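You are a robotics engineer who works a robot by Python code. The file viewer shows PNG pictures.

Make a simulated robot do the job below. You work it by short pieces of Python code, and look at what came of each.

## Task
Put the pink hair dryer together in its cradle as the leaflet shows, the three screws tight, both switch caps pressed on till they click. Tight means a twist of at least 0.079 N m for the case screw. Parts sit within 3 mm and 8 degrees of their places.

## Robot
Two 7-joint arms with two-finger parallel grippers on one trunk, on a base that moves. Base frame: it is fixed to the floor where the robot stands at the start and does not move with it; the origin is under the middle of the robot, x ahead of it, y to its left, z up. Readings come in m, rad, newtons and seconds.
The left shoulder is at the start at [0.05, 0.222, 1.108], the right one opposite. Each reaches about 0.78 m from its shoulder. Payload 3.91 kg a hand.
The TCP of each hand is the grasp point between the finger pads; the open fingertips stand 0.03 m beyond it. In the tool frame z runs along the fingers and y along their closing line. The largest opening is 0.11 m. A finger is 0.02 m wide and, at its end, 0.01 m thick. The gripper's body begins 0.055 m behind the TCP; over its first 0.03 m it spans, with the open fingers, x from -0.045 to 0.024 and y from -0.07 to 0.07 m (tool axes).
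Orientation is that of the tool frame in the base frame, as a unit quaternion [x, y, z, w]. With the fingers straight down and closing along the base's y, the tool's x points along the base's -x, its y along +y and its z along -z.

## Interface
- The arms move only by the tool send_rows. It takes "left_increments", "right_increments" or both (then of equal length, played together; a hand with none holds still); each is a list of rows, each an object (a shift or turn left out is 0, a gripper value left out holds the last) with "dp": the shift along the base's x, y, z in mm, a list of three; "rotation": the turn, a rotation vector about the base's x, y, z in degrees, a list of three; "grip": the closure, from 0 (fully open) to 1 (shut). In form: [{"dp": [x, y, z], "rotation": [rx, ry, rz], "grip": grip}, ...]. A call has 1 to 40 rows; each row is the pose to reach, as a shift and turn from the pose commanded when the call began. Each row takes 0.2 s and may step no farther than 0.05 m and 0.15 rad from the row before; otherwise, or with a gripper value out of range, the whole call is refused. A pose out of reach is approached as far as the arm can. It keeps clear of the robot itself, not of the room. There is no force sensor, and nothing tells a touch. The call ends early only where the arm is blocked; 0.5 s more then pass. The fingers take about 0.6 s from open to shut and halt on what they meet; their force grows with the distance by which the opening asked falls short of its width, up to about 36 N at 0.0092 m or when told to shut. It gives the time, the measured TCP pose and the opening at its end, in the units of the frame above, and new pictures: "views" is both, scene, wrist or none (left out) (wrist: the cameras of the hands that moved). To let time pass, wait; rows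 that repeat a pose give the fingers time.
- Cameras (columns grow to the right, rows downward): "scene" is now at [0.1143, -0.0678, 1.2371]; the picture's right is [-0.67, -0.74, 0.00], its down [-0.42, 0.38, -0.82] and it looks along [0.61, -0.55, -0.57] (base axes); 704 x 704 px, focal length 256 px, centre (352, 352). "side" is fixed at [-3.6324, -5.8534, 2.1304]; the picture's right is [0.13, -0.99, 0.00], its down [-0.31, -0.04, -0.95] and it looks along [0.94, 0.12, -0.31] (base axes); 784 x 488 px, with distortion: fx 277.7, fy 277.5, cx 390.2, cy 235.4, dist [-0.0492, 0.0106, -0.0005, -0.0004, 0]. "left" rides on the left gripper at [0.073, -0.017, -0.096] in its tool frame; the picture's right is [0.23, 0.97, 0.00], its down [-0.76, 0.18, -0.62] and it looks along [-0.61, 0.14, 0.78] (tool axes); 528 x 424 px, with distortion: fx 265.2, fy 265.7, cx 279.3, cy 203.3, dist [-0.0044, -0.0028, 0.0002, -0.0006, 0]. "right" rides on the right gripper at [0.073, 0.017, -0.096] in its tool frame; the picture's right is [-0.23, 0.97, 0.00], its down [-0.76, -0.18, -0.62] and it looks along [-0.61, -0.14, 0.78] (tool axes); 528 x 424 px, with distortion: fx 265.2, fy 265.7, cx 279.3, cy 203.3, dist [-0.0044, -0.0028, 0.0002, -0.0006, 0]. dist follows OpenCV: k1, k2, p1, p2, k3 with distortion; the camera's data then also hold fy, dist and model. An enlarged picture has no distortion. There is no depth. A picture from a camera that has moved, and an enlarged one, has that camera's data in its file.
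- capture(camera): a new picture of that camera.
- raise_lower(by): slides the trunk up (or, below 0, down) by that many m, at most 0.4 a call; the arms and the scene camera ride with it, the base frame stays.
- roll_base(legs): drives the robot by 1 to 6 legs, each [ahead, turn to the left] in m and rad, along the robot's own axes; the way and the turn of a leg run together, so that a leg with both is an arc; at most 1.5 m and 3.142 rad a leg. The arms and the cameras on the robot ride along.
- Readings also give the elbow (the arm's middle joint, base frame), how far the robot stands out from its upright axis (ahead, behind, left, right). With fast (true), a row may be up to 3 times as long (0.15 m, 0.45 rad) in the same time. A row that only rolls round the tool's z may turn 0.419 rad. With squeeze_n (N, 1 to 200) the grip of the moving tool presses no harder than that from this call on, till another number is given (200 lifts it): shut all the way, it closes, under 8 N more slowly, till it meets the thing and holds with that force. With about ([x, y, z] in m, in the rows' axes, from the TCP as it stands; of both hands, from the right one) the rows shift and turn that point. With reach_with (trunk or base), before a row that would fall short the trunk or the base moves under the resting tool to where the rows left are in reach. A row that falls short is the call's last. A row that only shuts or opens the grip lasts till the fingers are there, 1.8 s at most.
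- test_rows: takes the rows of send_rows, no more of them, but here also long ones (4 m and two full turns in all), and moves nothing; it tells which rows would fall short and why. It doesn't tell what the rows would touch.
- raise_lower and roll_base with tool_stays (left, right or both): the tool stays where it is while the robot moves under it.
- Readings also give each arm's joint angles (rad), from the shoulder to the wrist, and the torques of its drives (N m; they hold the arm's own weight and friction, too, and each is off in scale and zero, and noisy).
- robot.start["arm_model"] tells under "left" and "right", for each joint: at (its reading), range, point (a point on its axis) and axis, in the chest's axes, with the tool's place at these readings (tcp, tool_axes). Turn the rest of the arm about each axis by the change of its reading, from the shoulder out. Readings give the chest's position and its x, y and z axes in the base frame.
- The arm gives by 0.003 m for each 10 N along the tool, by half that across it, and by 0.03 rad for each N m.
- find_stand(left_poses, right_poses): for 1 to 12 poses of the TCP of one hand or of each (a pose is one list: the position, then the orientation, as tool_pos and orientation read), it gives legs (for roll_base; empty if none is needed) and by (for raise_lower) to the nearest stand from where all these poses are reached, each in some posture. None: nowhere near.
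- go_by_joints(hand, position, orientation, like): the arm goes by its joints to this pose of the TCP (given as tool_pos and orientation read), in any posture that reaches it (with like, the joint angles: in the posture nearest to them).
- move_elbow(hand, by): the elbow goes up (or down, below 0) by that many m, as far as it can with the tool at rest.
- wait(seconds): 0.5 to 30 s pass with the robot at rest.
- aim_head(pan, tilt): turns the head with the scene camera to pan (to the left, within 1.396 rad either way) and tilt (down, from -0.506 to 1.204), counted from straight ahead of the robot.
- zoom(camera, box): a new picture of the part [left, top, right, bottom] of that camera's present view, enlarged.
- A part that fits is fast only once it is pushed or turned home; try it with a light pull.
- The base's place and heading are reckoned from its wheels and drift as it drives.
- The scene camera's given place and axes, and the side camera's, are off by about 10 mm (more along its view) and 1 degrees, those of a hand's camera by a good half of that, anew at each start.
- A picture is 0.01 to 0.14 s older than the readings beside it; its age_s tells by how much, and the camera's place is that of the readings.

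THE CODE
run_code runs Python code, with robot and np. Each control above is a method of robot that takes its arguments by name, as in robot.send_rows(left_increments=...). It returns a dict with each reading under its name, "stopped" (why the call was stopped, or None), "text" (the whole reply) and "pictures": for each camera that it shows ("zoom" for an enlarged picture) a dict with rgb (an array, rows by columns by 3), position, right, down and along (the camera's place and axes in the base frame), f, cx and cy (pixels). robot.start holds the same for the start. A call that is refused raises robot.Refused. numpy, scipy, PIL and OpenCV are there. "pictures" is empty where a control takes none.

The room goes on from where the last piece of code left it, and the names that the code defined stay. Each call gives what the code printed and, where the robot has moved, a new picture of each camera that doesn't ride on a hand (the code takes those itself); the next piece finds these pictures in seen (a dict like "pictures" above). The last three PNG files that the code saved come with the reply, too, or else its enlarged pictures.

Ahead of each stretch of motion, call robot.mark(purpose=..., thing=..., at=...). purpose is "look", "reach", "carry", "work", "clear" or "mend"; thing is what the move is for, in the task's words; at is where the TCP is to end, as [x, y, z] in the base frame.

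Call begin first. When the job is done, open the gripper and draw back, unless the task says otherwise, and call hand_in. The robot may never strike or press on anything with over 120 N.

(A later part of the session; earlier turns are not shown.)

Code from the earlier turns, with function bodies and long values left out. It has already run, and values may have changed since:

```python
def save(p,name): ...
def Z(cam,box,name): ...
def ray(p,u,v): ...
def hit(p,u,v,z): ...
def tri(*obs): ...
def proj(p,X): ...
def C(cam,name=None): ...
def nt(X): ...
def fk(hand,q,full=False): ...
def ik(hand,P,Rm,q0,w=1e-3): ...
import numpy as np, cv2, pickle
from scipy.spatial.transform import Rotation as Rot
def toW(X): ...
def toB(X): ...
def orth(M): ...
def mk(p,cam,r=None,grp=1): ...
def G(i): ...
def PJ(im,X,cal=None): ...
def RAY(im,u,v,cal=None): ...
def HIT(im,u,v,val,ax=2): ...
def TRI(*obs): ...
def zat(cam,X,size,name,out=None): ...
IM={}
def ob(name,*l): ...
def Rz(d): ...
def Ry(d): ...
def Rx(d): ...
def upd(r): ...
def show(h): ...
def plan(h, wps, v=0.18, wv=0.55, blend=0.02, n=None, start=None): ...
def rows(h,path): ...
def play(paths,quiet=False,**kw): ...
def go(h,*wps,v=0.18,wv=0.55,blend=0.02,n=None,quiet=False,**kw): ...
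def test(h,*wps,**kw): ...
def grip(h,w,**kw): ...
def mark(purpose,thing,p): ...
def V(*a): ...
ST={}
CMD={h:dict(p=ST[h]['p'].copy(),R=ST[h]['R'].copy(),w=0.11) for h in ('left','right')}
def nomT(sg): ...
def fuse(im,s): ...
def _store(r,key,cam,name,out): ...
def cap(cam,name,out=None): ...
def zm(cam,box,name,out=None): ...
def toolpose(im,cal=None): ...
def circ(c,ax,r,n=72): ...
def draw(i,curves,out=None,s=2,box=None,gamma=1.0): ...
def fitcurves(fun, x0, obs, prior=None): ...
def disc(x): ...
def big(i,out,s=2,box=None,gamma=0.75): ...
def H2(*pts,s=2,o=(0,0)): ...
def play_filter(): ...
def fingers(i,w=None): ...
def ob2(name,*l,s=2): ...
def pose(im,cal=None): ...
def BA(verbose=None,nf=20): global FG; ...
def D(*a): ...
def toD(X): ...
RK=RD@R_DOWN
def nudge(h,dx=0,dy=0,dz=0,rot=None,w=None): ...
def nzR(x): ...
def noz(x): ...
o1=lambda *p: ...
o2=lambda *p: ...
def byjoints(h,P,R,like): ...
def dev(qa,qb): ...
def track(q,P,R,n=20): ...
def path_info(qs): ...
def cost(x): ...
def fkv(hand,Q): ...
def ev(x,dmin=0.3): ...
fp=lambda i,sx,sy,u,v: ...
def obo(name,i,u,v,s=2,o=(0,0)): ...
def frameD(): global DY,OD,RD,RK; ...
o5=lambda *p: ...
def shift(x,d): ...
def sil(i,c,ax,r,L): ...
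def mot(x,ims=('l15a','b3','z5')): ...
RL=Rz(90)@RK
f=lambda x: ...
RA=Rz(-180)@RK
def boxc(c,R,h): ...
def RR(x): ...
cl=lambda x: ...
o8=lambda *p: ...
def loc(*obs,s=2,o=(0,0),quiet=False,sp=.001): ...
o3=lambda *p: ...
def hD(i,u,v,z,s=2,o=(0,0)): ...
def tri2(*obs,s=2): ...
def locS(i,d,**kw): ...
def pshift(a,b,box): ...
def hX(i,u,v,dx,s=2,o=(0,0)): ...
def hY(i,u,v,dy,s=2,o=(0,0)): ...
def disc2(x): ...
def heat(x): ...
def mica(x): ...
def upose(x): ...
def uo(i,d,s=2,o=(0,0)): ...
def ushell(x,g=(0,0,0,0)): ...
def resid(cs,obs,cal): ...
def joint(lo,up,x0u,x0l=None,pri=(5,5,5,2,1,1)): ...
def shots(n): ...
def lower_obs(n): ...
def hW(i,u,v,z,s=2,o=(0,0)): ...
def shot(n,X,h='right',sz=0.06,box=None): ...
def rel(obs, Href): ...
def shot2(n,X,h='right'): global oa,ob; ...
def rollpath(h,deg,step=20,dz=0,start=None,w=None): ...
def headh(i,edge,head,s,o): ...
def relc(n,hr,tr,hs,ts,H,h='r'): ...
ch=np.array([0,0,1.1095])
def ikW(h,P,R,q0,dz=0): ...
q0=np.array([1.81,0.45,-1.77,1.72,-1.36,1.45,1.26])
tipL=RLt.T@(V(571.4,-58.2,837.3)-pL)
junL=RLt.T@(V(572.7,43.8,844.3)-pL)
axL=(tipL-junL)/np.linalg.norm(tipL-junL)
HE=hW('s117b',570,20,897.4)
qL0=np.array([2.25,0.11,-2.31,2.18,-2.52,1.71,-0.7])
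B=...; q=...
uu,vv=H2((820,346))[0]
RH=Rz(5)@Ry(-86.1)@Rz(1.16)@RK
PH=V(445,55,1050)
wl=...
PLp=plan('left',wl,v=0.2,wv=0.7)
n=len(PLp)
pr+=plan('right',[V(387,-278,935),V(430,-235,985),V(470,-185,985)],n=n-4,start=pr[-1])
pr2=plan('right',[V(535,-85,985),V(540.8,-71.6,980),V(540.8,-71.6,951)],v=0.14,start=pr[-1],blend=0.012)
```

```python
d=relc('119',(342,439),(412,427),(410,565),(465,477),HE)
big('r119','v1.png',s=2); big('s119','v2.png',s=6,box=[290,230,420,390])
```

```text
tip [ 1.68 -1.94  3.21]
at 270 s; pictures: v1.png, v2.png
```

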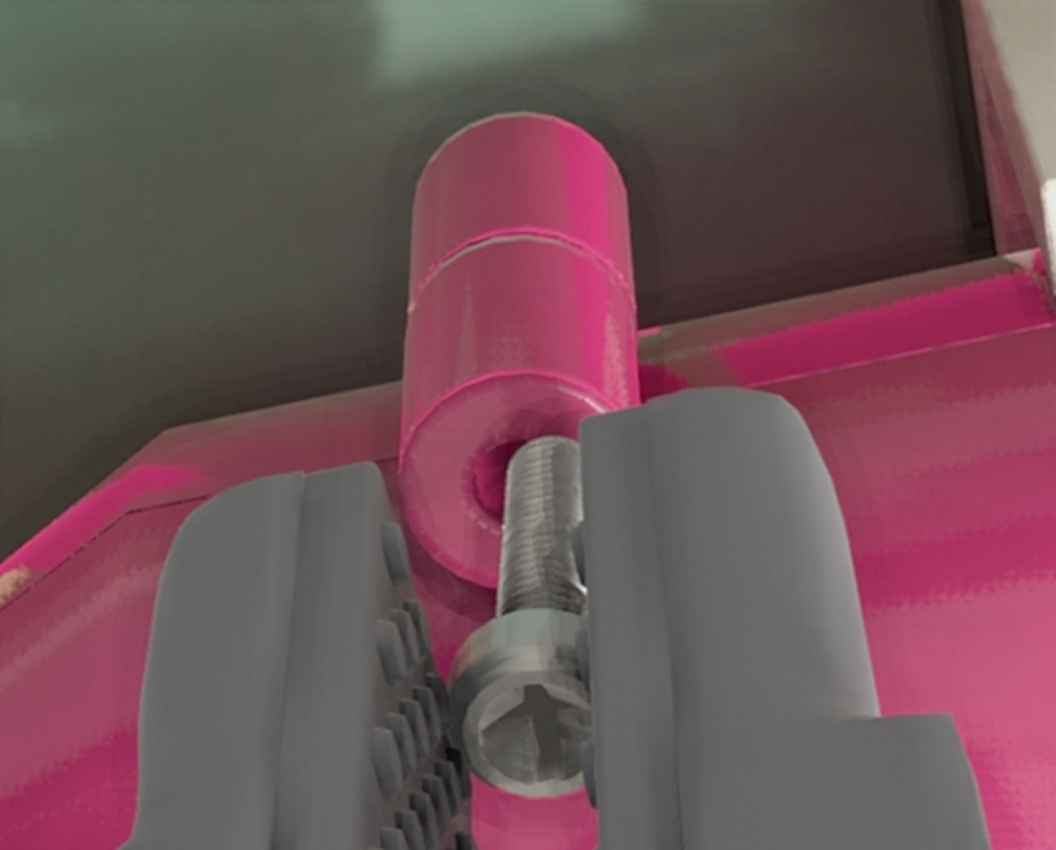

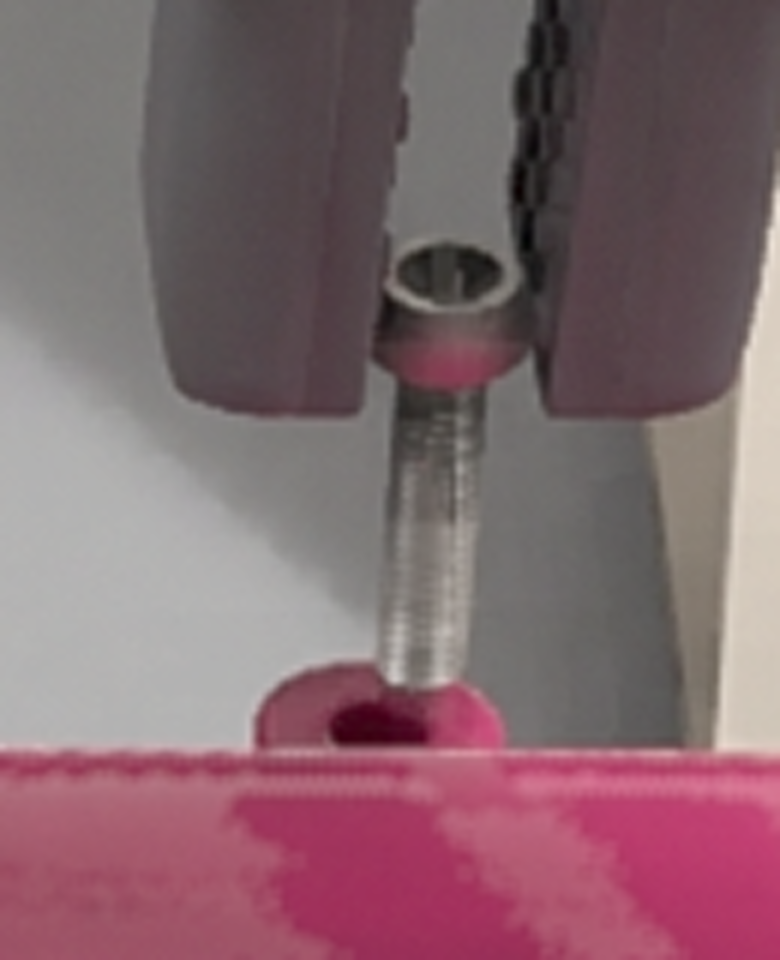

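```python
hr=((342/5+193)*2,(439/5+153)*2); hs=((410/8+302-290)*6,(565/8+281-230)*6)
dh=rel([('r119',hr,(539,735),2,(0,0)),('s119',hs,(451,273),6,(290,230))],HE/1e3); print('head',dh.round(2),'lean deg',np.degrees((dh-d)[:2]/(dh-d)[2]).round(1))
r=go('right',CMD['right']['p']+V(-d[0]+0.2,-d[1]-0.2,-d[2]+0.9),v=0.02)
shot2('120',HE/1e3)
```

```text
head [ 2.22 -1.07 28.27] lean deg [1.2 2. ]
right t 270.4 p [539.9 -70.3 949. ] err [ 0.6 -0.4  0.3] rerr [ 0.04 -0.23 -0.05] w 7.8 q [ 1.77  0.25 -1.82  1.16 -1.32  1.47  0.89] chest [  -0.2    1.7 1108.5]
[191, 151] [302, 281]
at 270 s; pictures: scene, side, v1.png, v2.png
```

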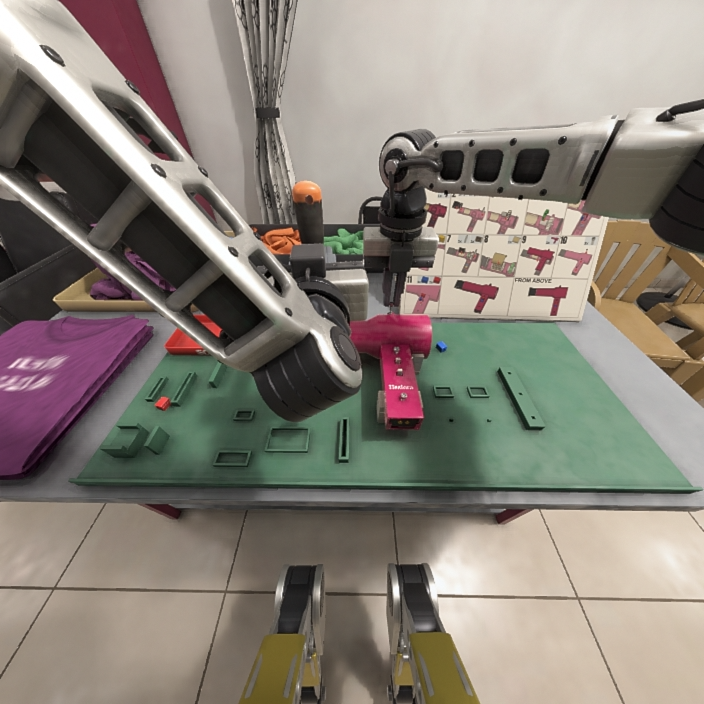

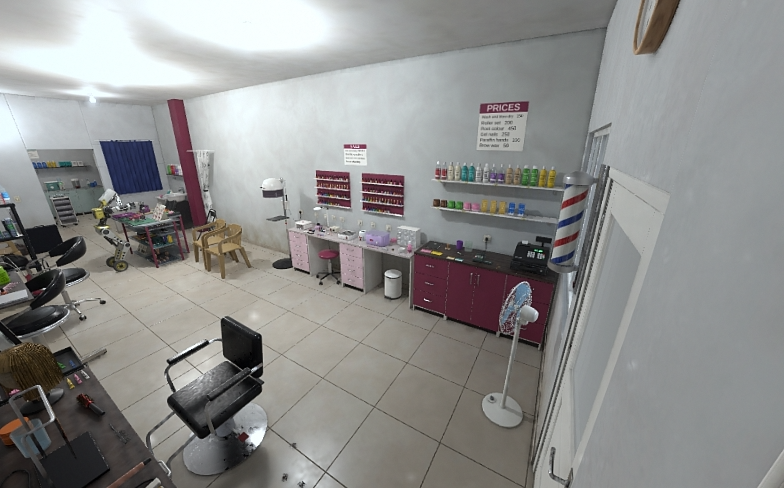

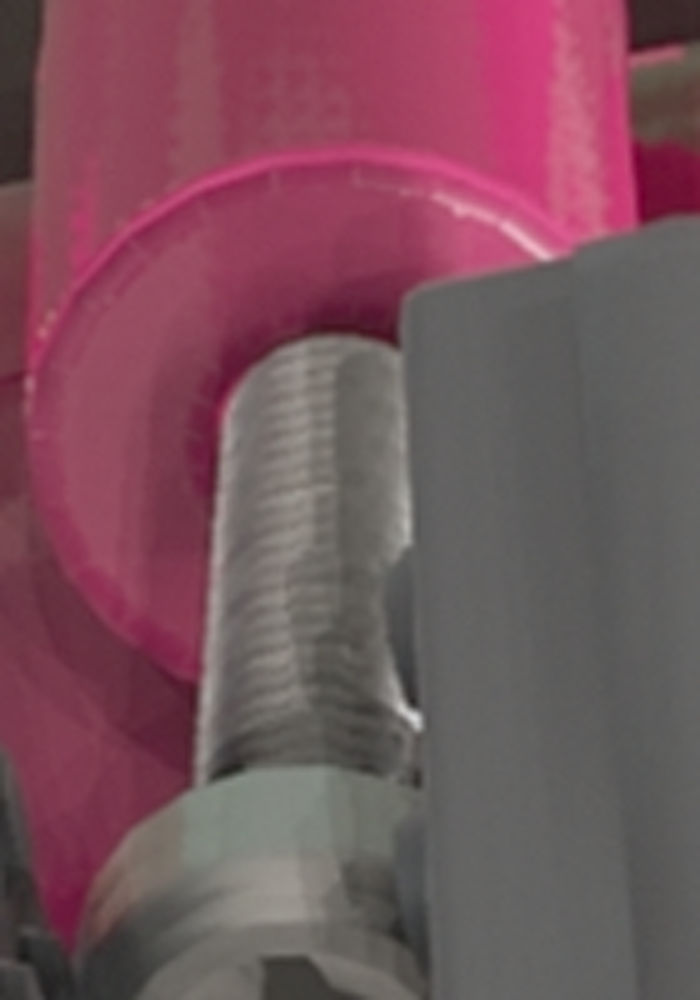

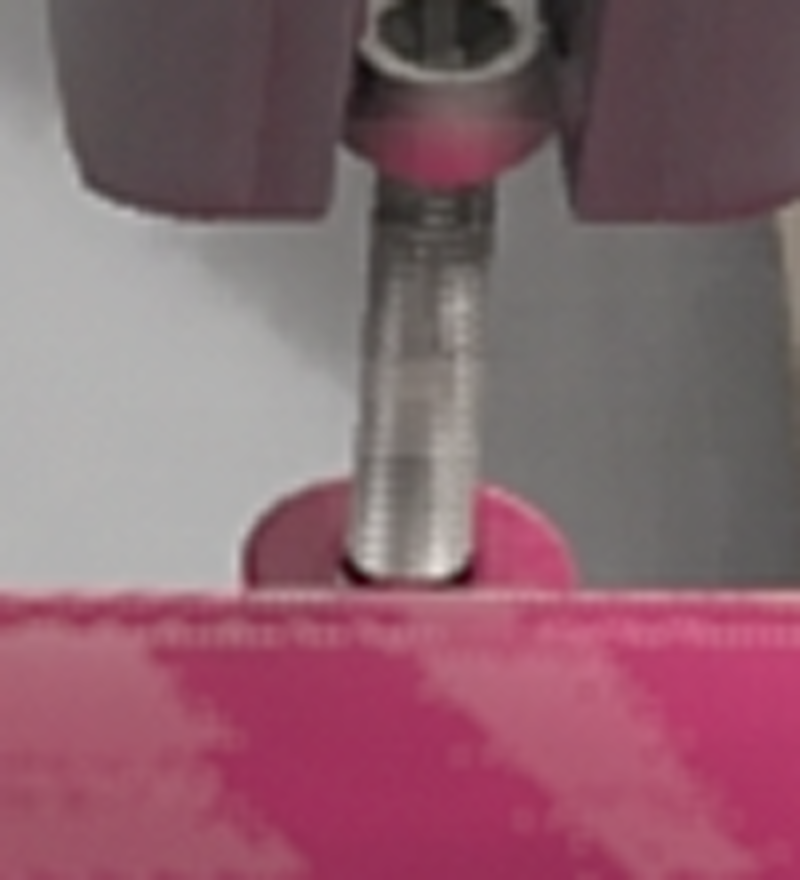

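```python
d=relc('120',(338,430),(333,437),(410,565),(411,549),HE)
r=go('right',CMD['right']['p']+V(-d[0]-0.1,-d[1]-0.1,-6),v=0.012)
shot2('121',HE/1e3)
```

```text
tip [0.22 0.06 0.66]
right t 271.7 p [538.9 -69.5 943.6] err [-0.1  0.5  0.9] rerr [ 0.04 -0.23 -0.05] w 7.8 q [ 1.76  0.25 -1.82  1.16 -1.32  1.46  0.89] chest [  -0.2    1.7 1108.5]
[196, 152] [302, 281]
at 272 s; pictures: scene, side, v1.png, v2.png
```

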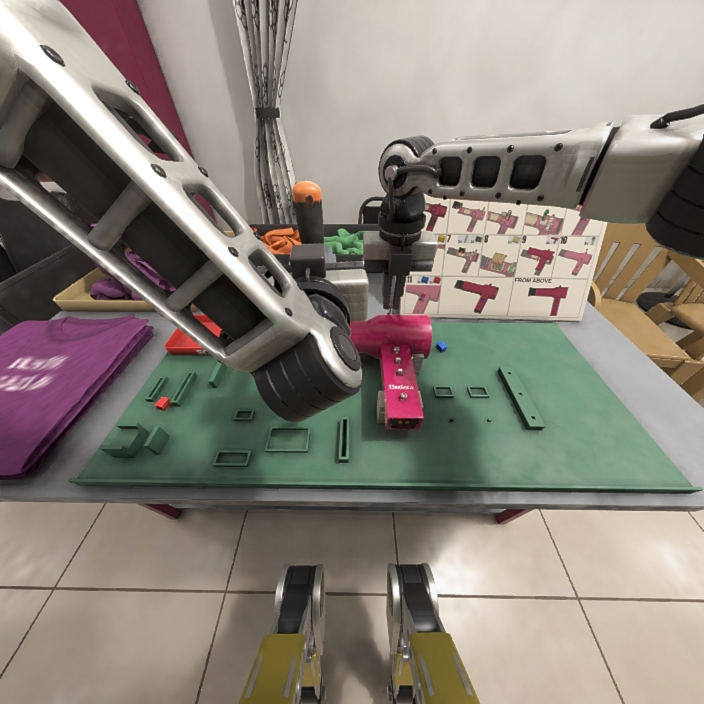

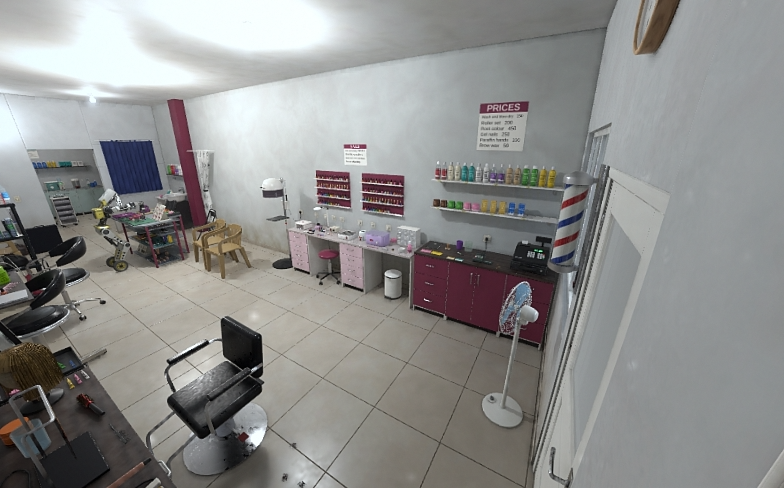

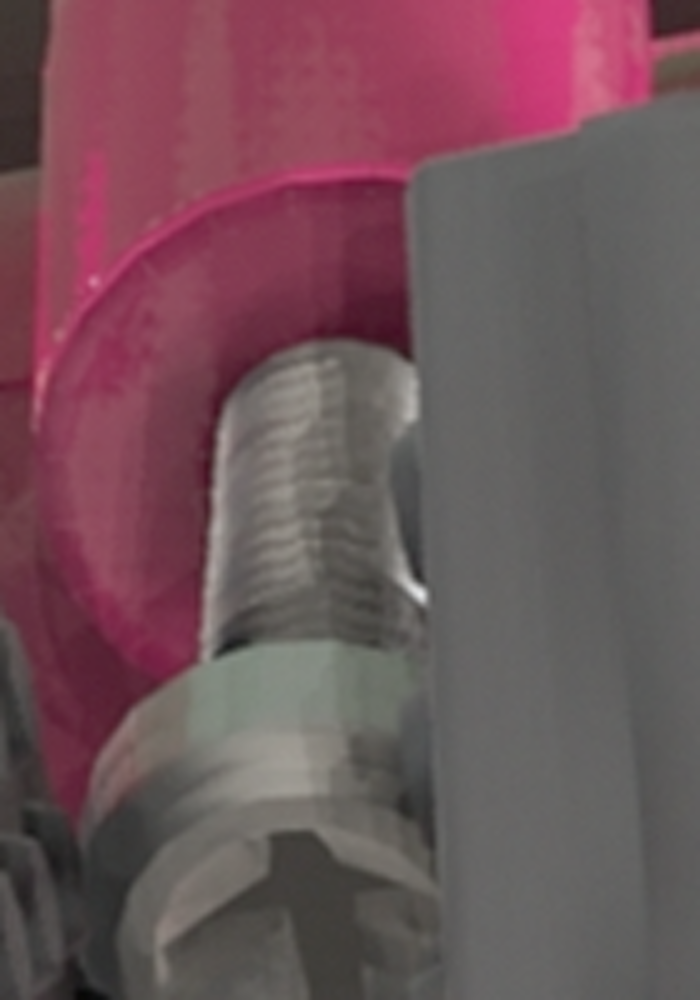

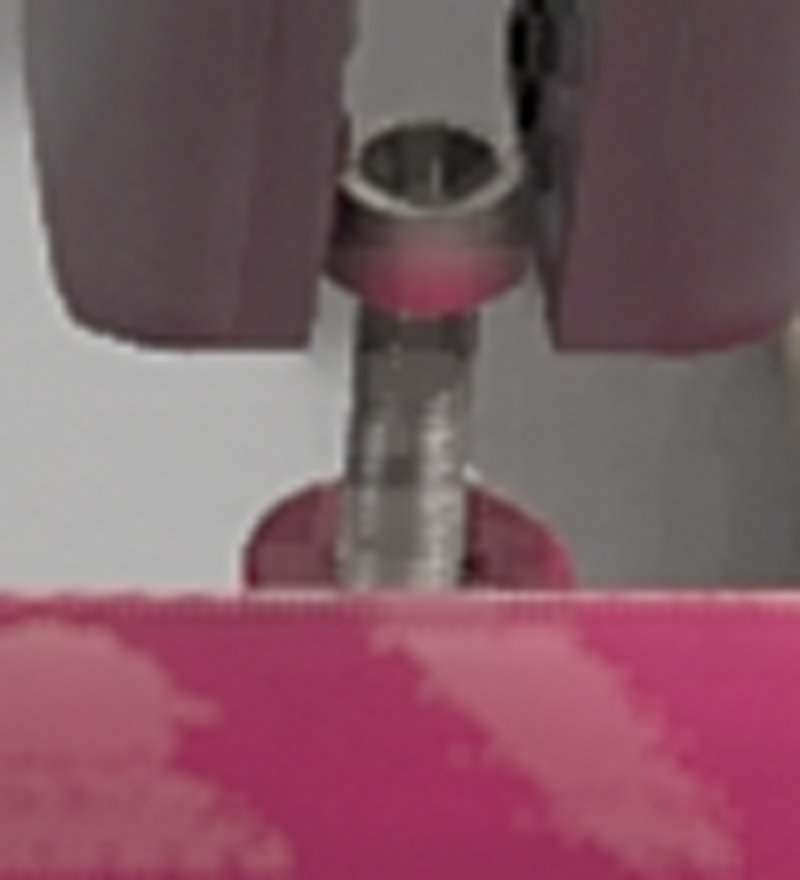

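```python
r=go('right',CMD['right']['p']+V(-0.1,-0.7,-11.2),v=0.02)
shot2('122',HE/1e3)
zm('scene',[340,305,465,430],'s122b'); big('s122b','v3.png',s=2)
```

```text
right t 273.0 p [538.6 -70.9 932. ] err [-0.3 -0.2  0.5] rerr [ 0.04 -0.23 -0.05] w 7.8 q [ 1.74  0.26 -1.83  1.17 -1.33  1.44  0.9 ] chest [  -0.4    1.7 1108.6]
[193, 151] [302, 281]
at 273 s; pictures: scene, side, v1.png, v2.png, v3.png
```

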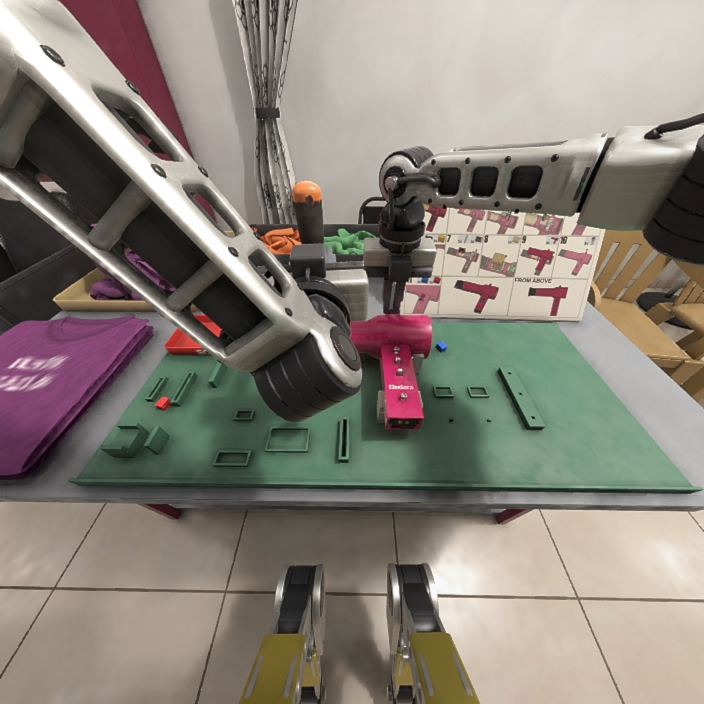

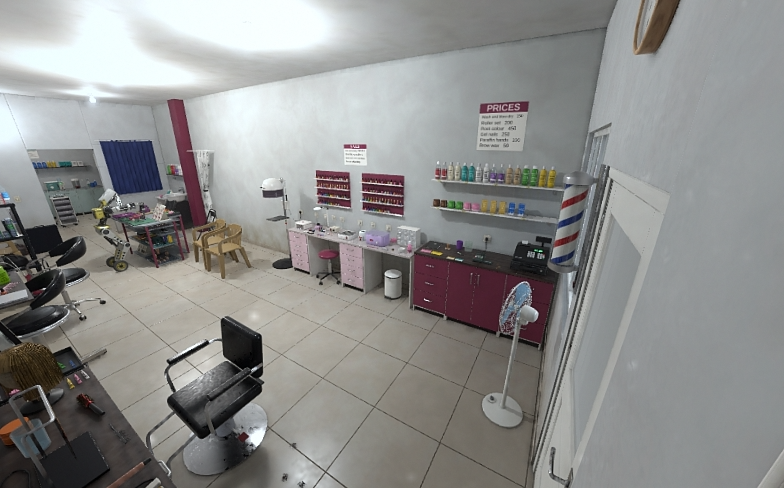

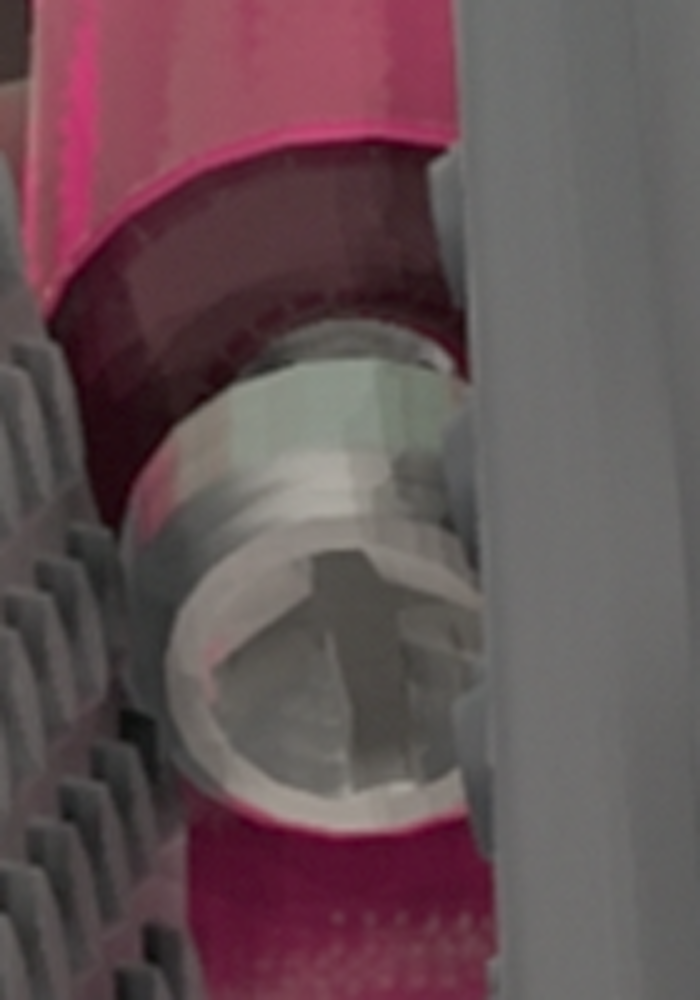

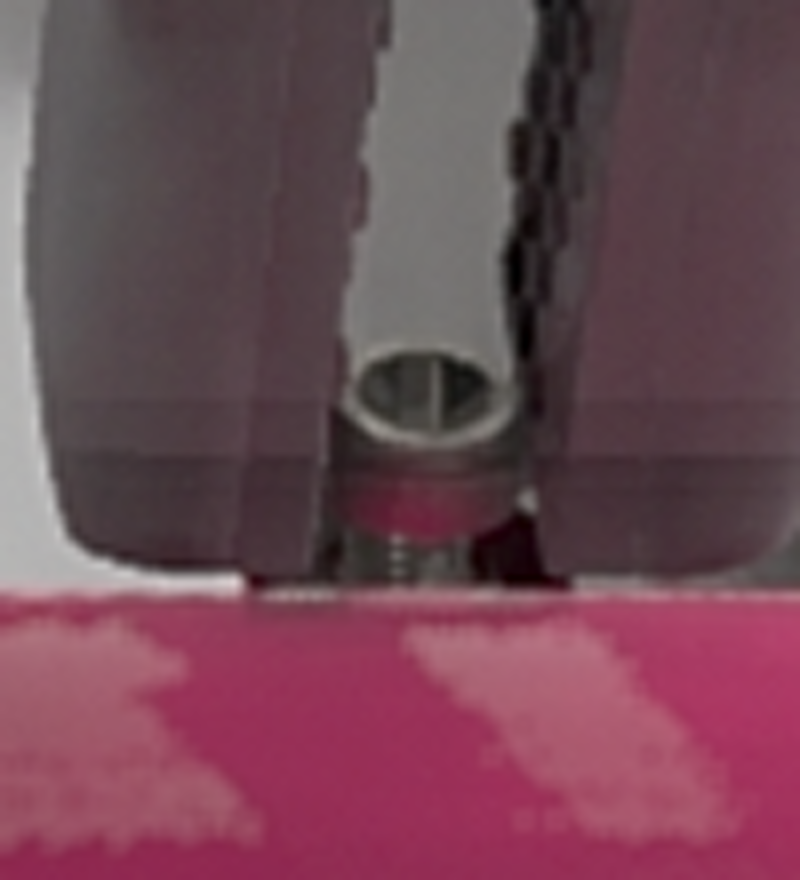

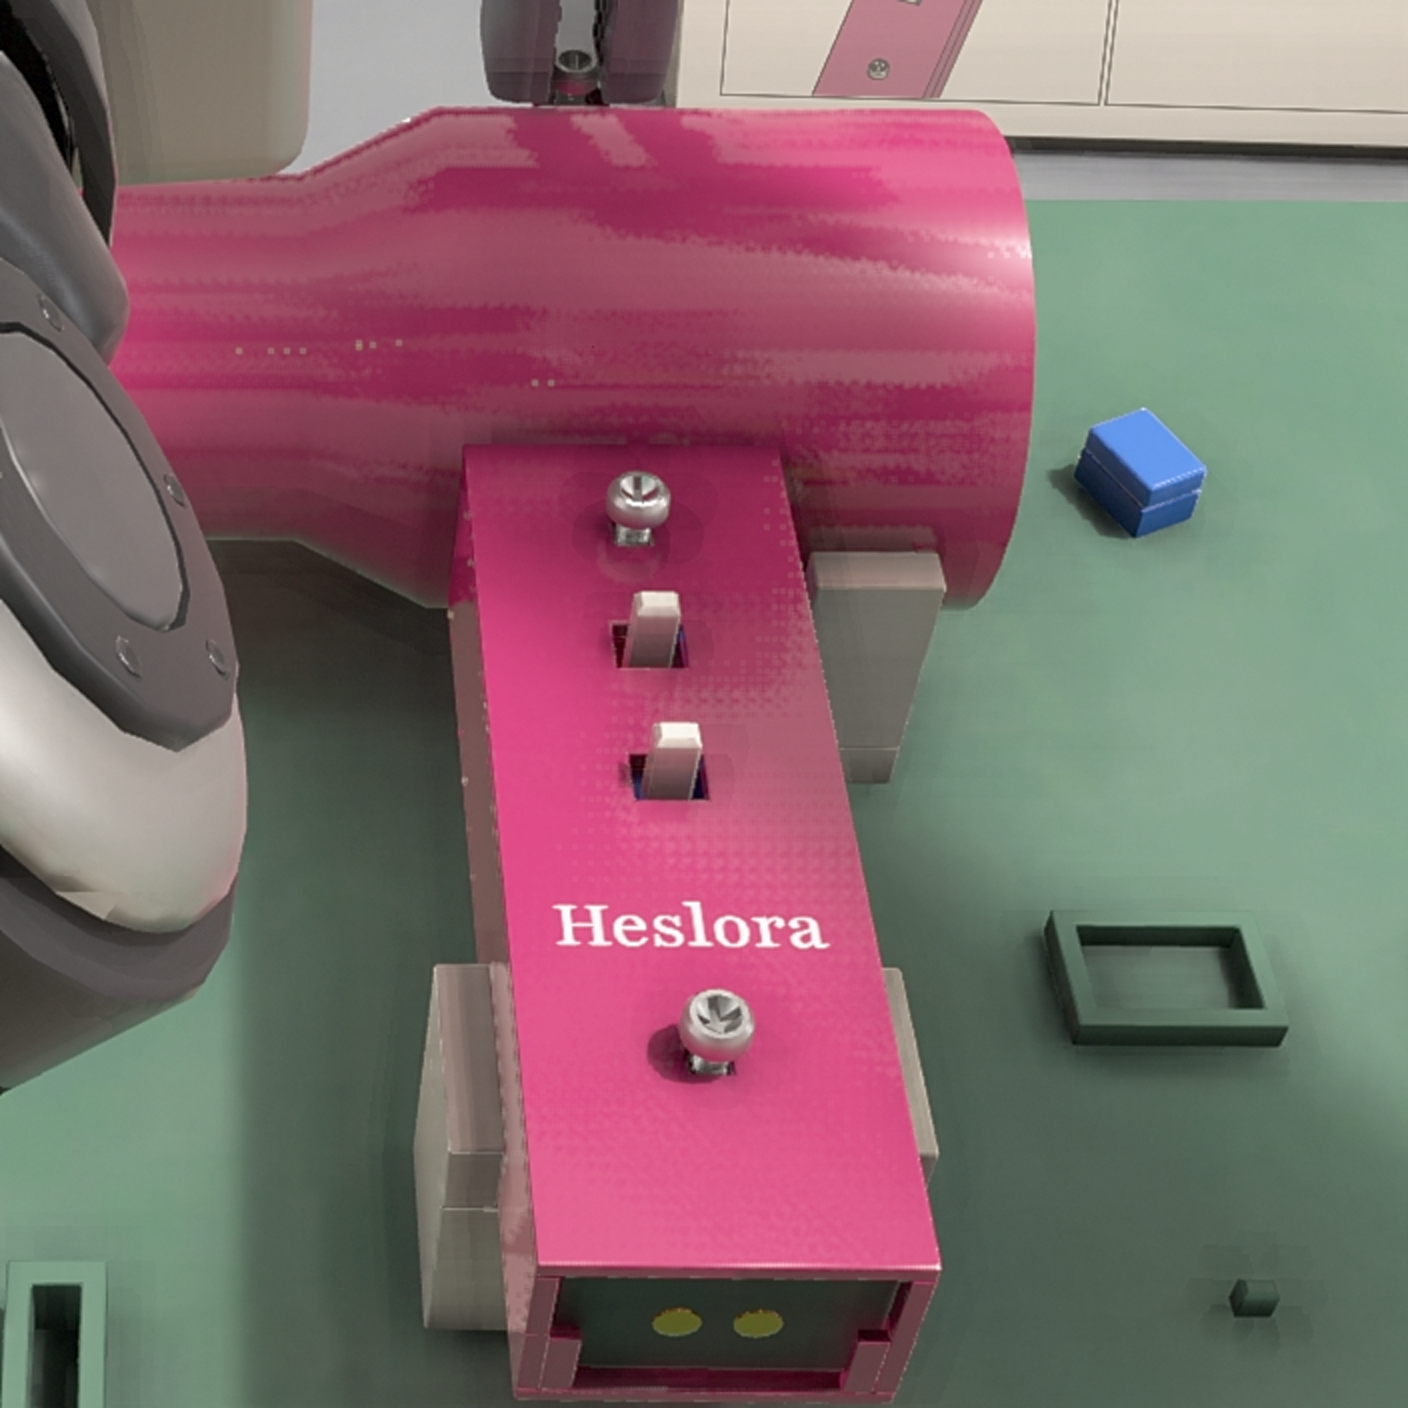

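```python
cap('left','L122'); pL,RLt=toolpose('L122')
tipW=pL+RLt@tipL; junW=pL+RLt@junL; butW=pL+RLt@(junL-axL*0.111); print(tipW*1e3,junW*1e3,butW*1e3)
cap('right','R122'); draw('R122',[np.array([tipW,butW]),tipW,junW],'v1.png',s=2,gamma=.75)
zat('right',tipW,0.06,'r122t'); draw('r122t',[np.array([tipW,butW]),tipW],'v2.png',s=2,gamma=.7)
zat('scene',butW+V(0,0,-30),0.12,'s122t'); draw('s122t',[np.array([tipW,butW]),butW],'v3.png',s=2,gamma=.7)
zat('left',junW,0.12,'l122')
```

```text
[465.8972  55.2889 928.7039] [ 465.4478   55.8349 1030.9496] [ 464.9599   56.4276 1141.9469]
at 273 s; pictures: v1.png, v2.png, v3.png
```

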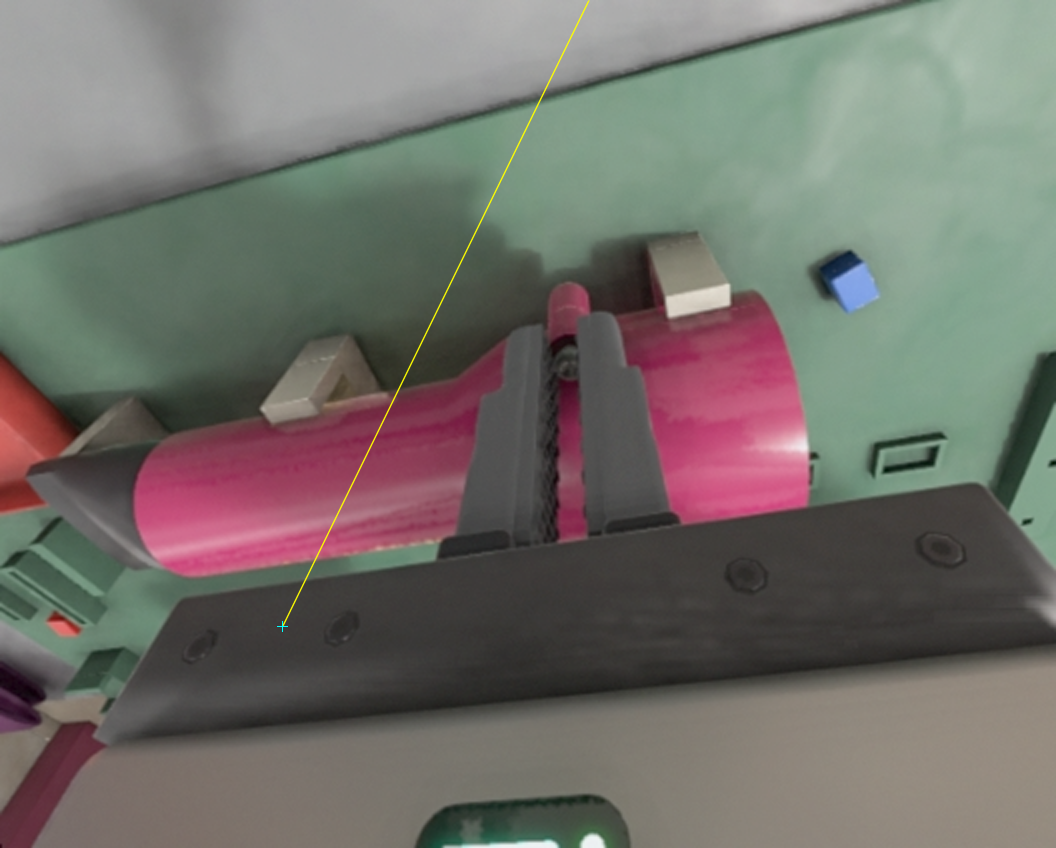

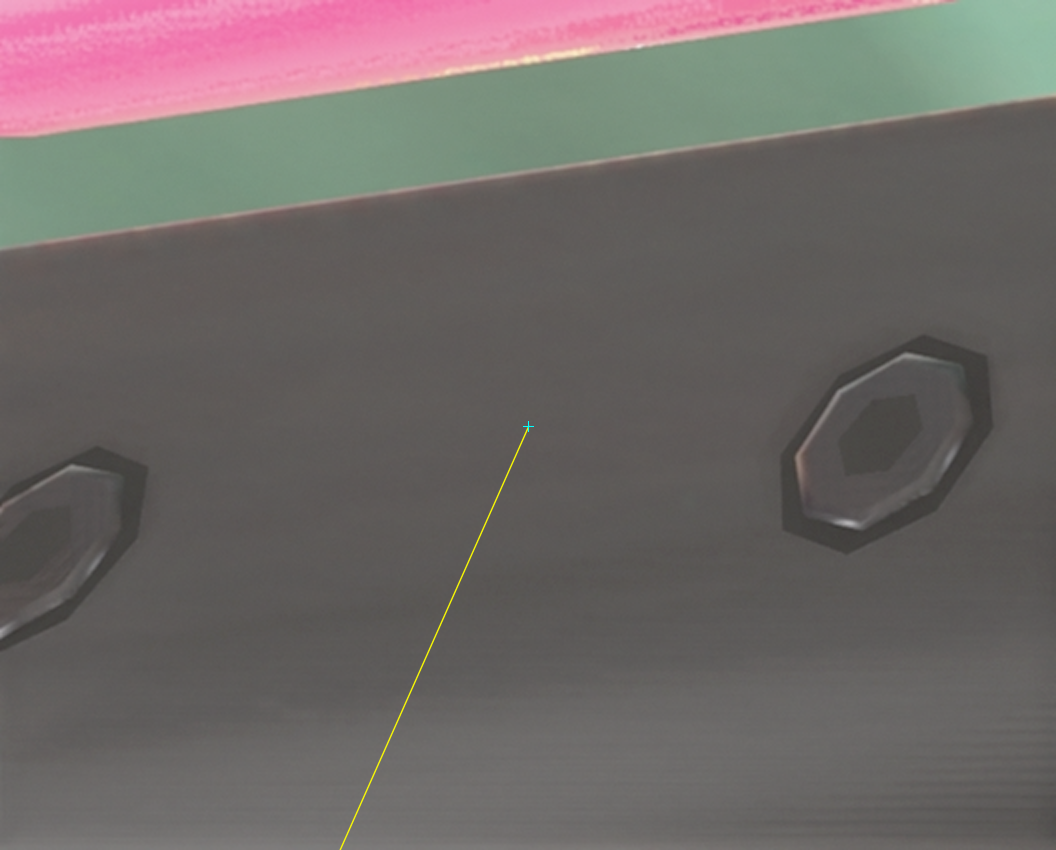

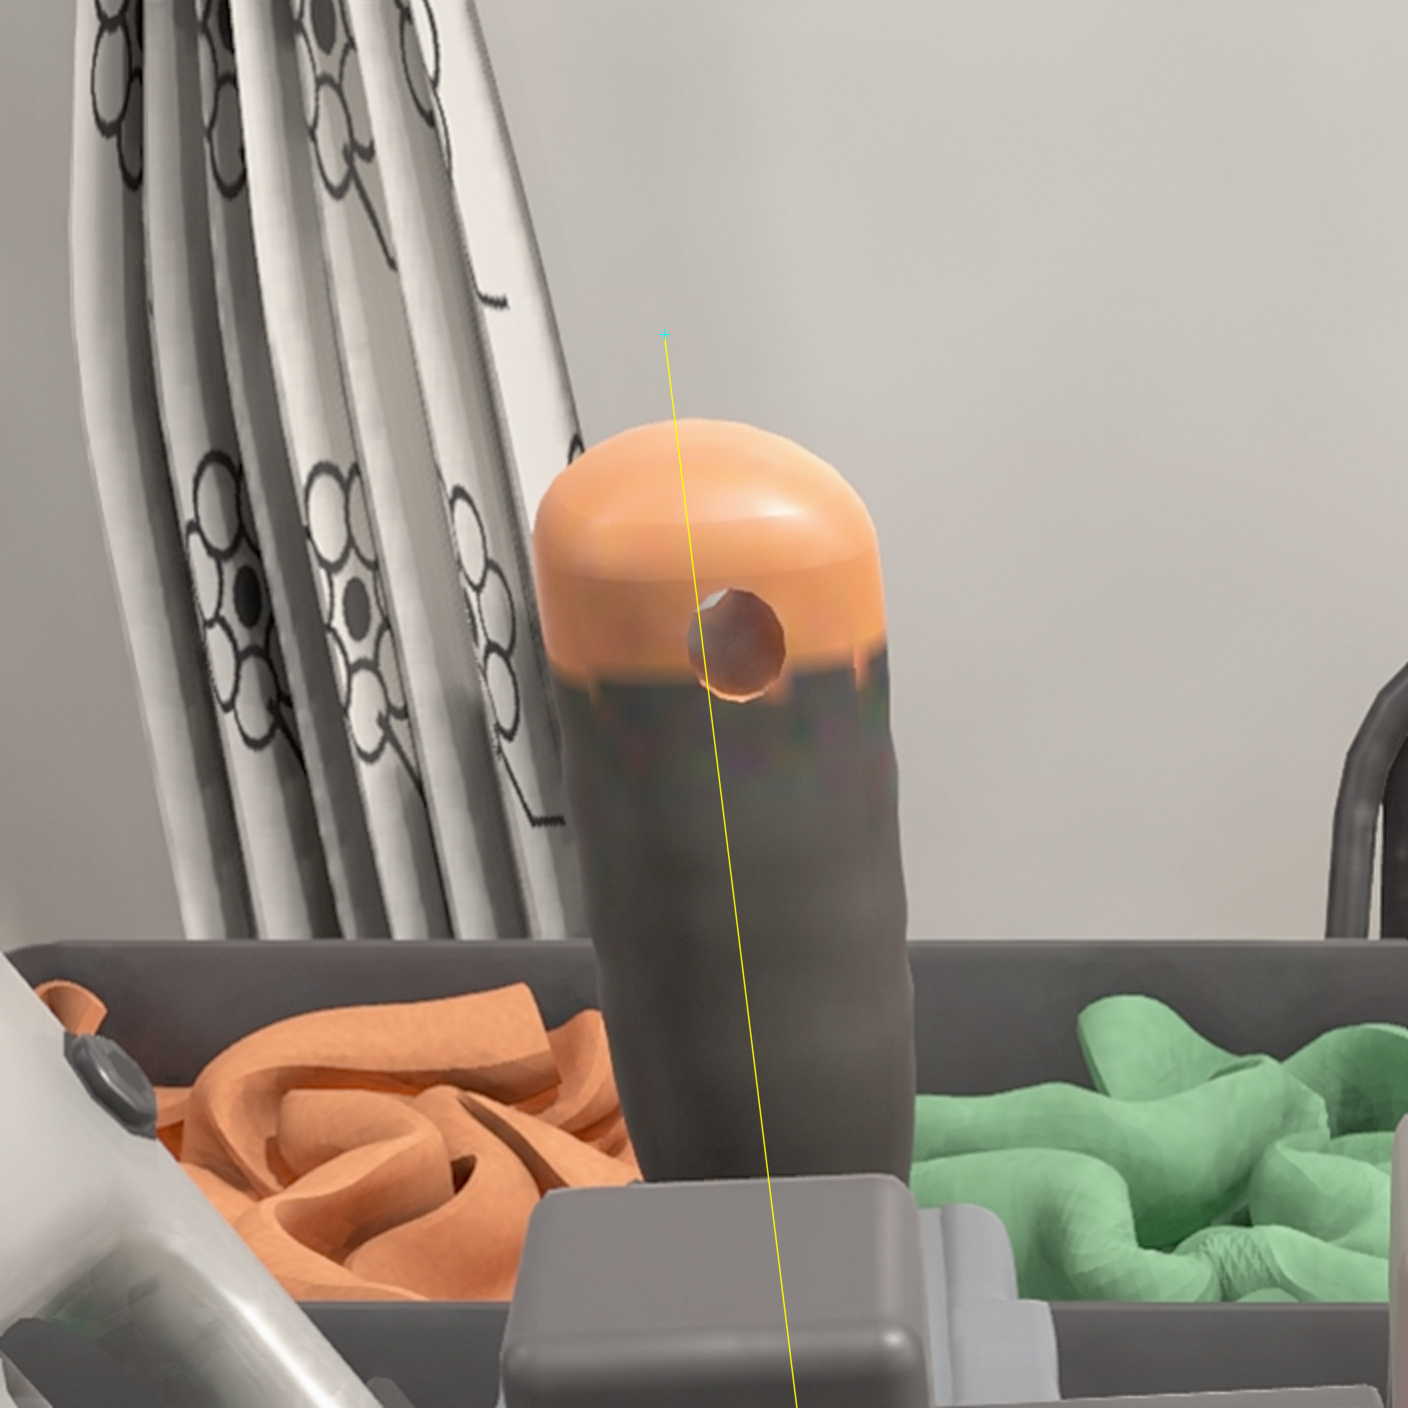

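```python
draw('L122',[np.array([tipW,butW]),junW],'v1.png',s=2,gamma=.75)
draw('l122',[np.array([tipW,butW]),junW],'v2.png',s=2,gamma=.75)
for nm,(u,v) in dict(top=(697,419),a=(708,540),b=(752,930),c=(775,1170)).items():
    uu,vv=H2((u,v))[0]; print(nm,(HIT('s122t',uu,vv,0.465,ax=0)*1e3).round(1))
print('dia',[round(w_/2/IM['s122t']['f']*340,1) for w_ in (346,333,312,268)])
print(hW('l55b',455,744,851).round(1),hW('s108a',567,365,851).round(1))
```

```text
top [ 465.    54.3 1135.5]
a [ 465.    54.6 1125.9]
b [ 465.    54.7 1091.5]
c [ 465.    55.1 1067.2]
dia [38.2, 36.8, 34.4, 29.6]
[575.  151.5 851. ] [580.6 147.8 851. ]
at 273 s; pictures: v1.png, v2.png
```

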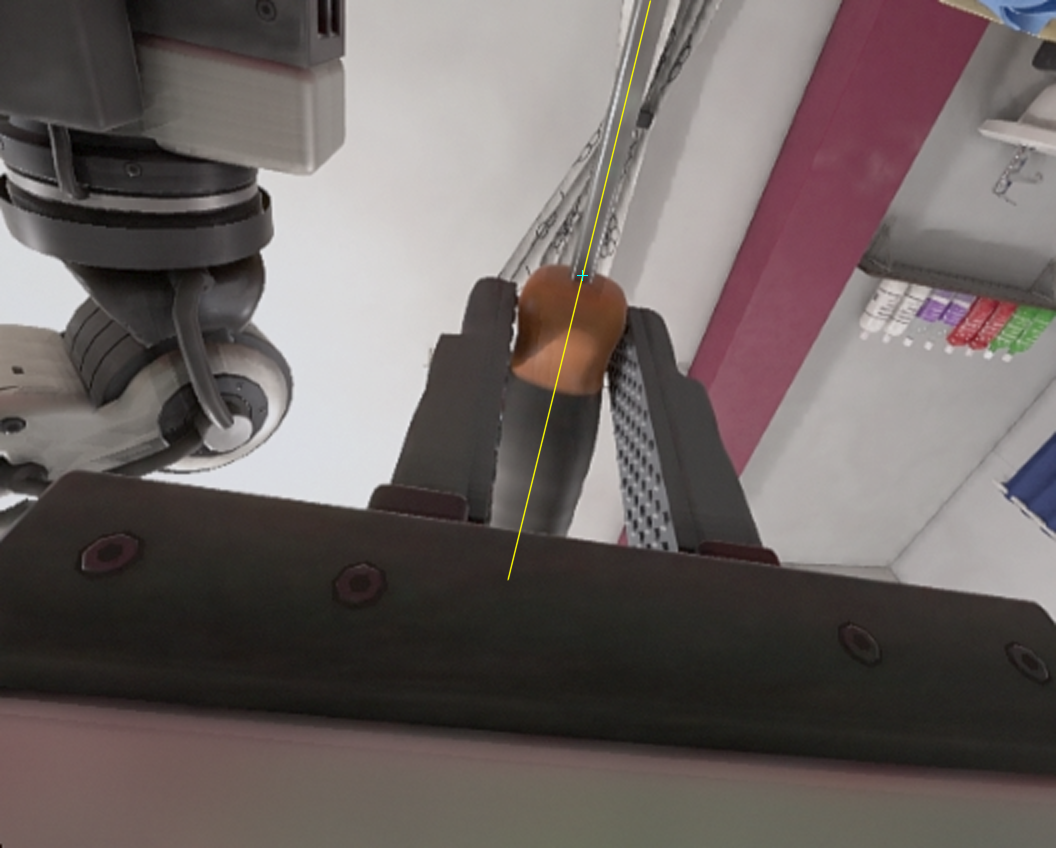

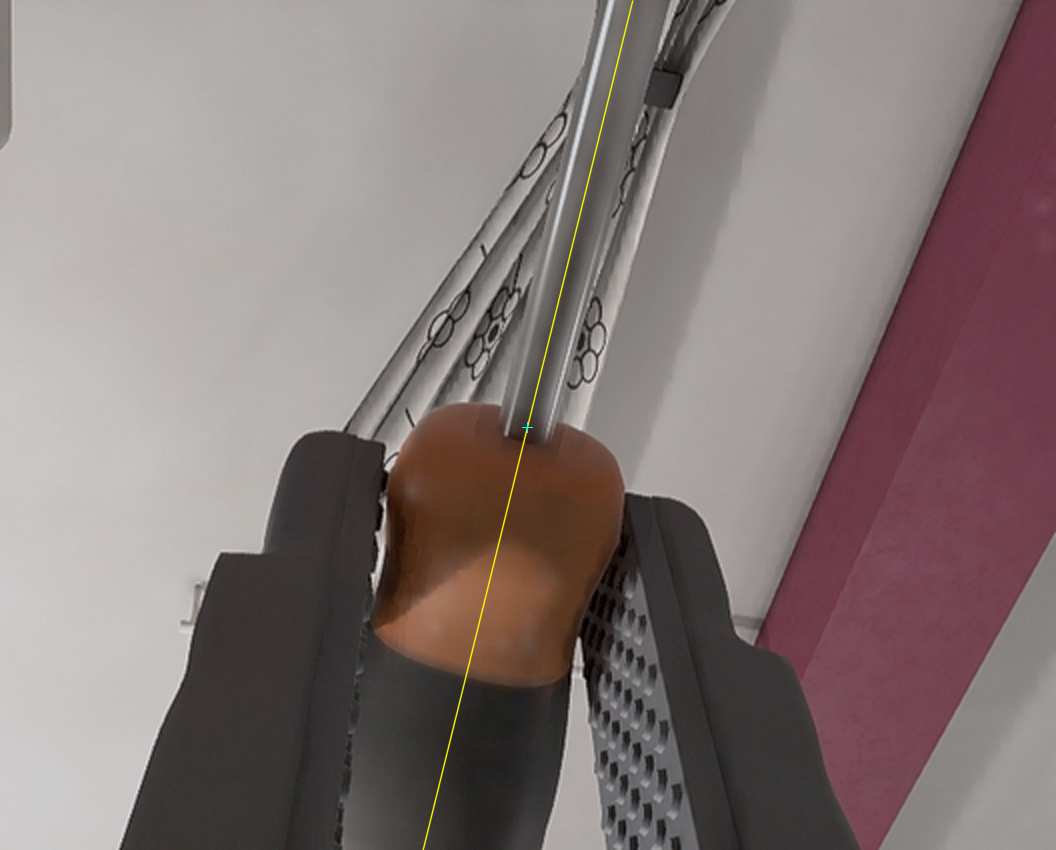

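```python
mark('clear','third screw',V(539,-70.7,975))
c=CMD['right']
r=play({'right':[dict(p=c['p'],R=c['R'],w=0.018),dict(p=c['p']+V(0,0,0.5),R=c['R'],w=0.018)]})
RG=Rz(-90+1.16)@RK; print(RG.round(3))
PG=V(465.2,55.0,1099)
mark('reach','screwdriver',PG)
wr=[(V(540,-70.7,975),RA,0.02),(V(515,-60,1050),Rz(40)@RA,0.045),(V(468,-25,1099),RG,0.064),(V(465.2,15,1099),RG,0.064),(PG,RG,0.064)]
t=test('right',*[(a,b) for a,b,c in wr],wv=0.7)
if 'every row' in t['text']:
    r=go('right',*wr,v=0.15,wv=0.7)
    zat('scene',PG+V(0,0,-10),0.12,'s123'); cap('right','R123'); cap('left','L123')
    pR,RR=toolpose('R123'); ax=np.array([pR-RR[:,2]*0.05,pR+RR[:,2]*0.171])
    draw('s123',fingers('R123')+[ax],'v1.png',s=2,gamma=.7); draw('R123',fingers('R123')+[ax],'v2.png',s=2,gamma=.7); draw('L123',fingers('R123')+[ax],'v3.png',s=2,gamma=.7)
```

```text
right t 273.9 p [538.6 -70.8 931.5] err [-0.3 -0.1 -0.5] rerr [ 0.04 -0.23 -0.05] w 17.7 q [ 1.74  0.26 -1.83  1.17 -1.33  1.44  0.9 ] chest [  -0.2    1.7 1108.5]
[[ 0.001  1.     0.   ]
 [ 1.    -0.001  0.   ]
 [ 0.     0.    -1.   ]]
every row is in reach
right t 278.1 p [ 467.7   54.3 1099.9] err [ 2.5 -0.7  0.9] rerr [0.13 0.19 0.06] w 64.2 q [ 1.97 -0.05 -1.55  1.   -1.23  1.78 -0.47] chest [  -0.2    1.7 1108.3]
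at 278 s; pictures: scene, side, v1.png, v2.png, v3.png
```

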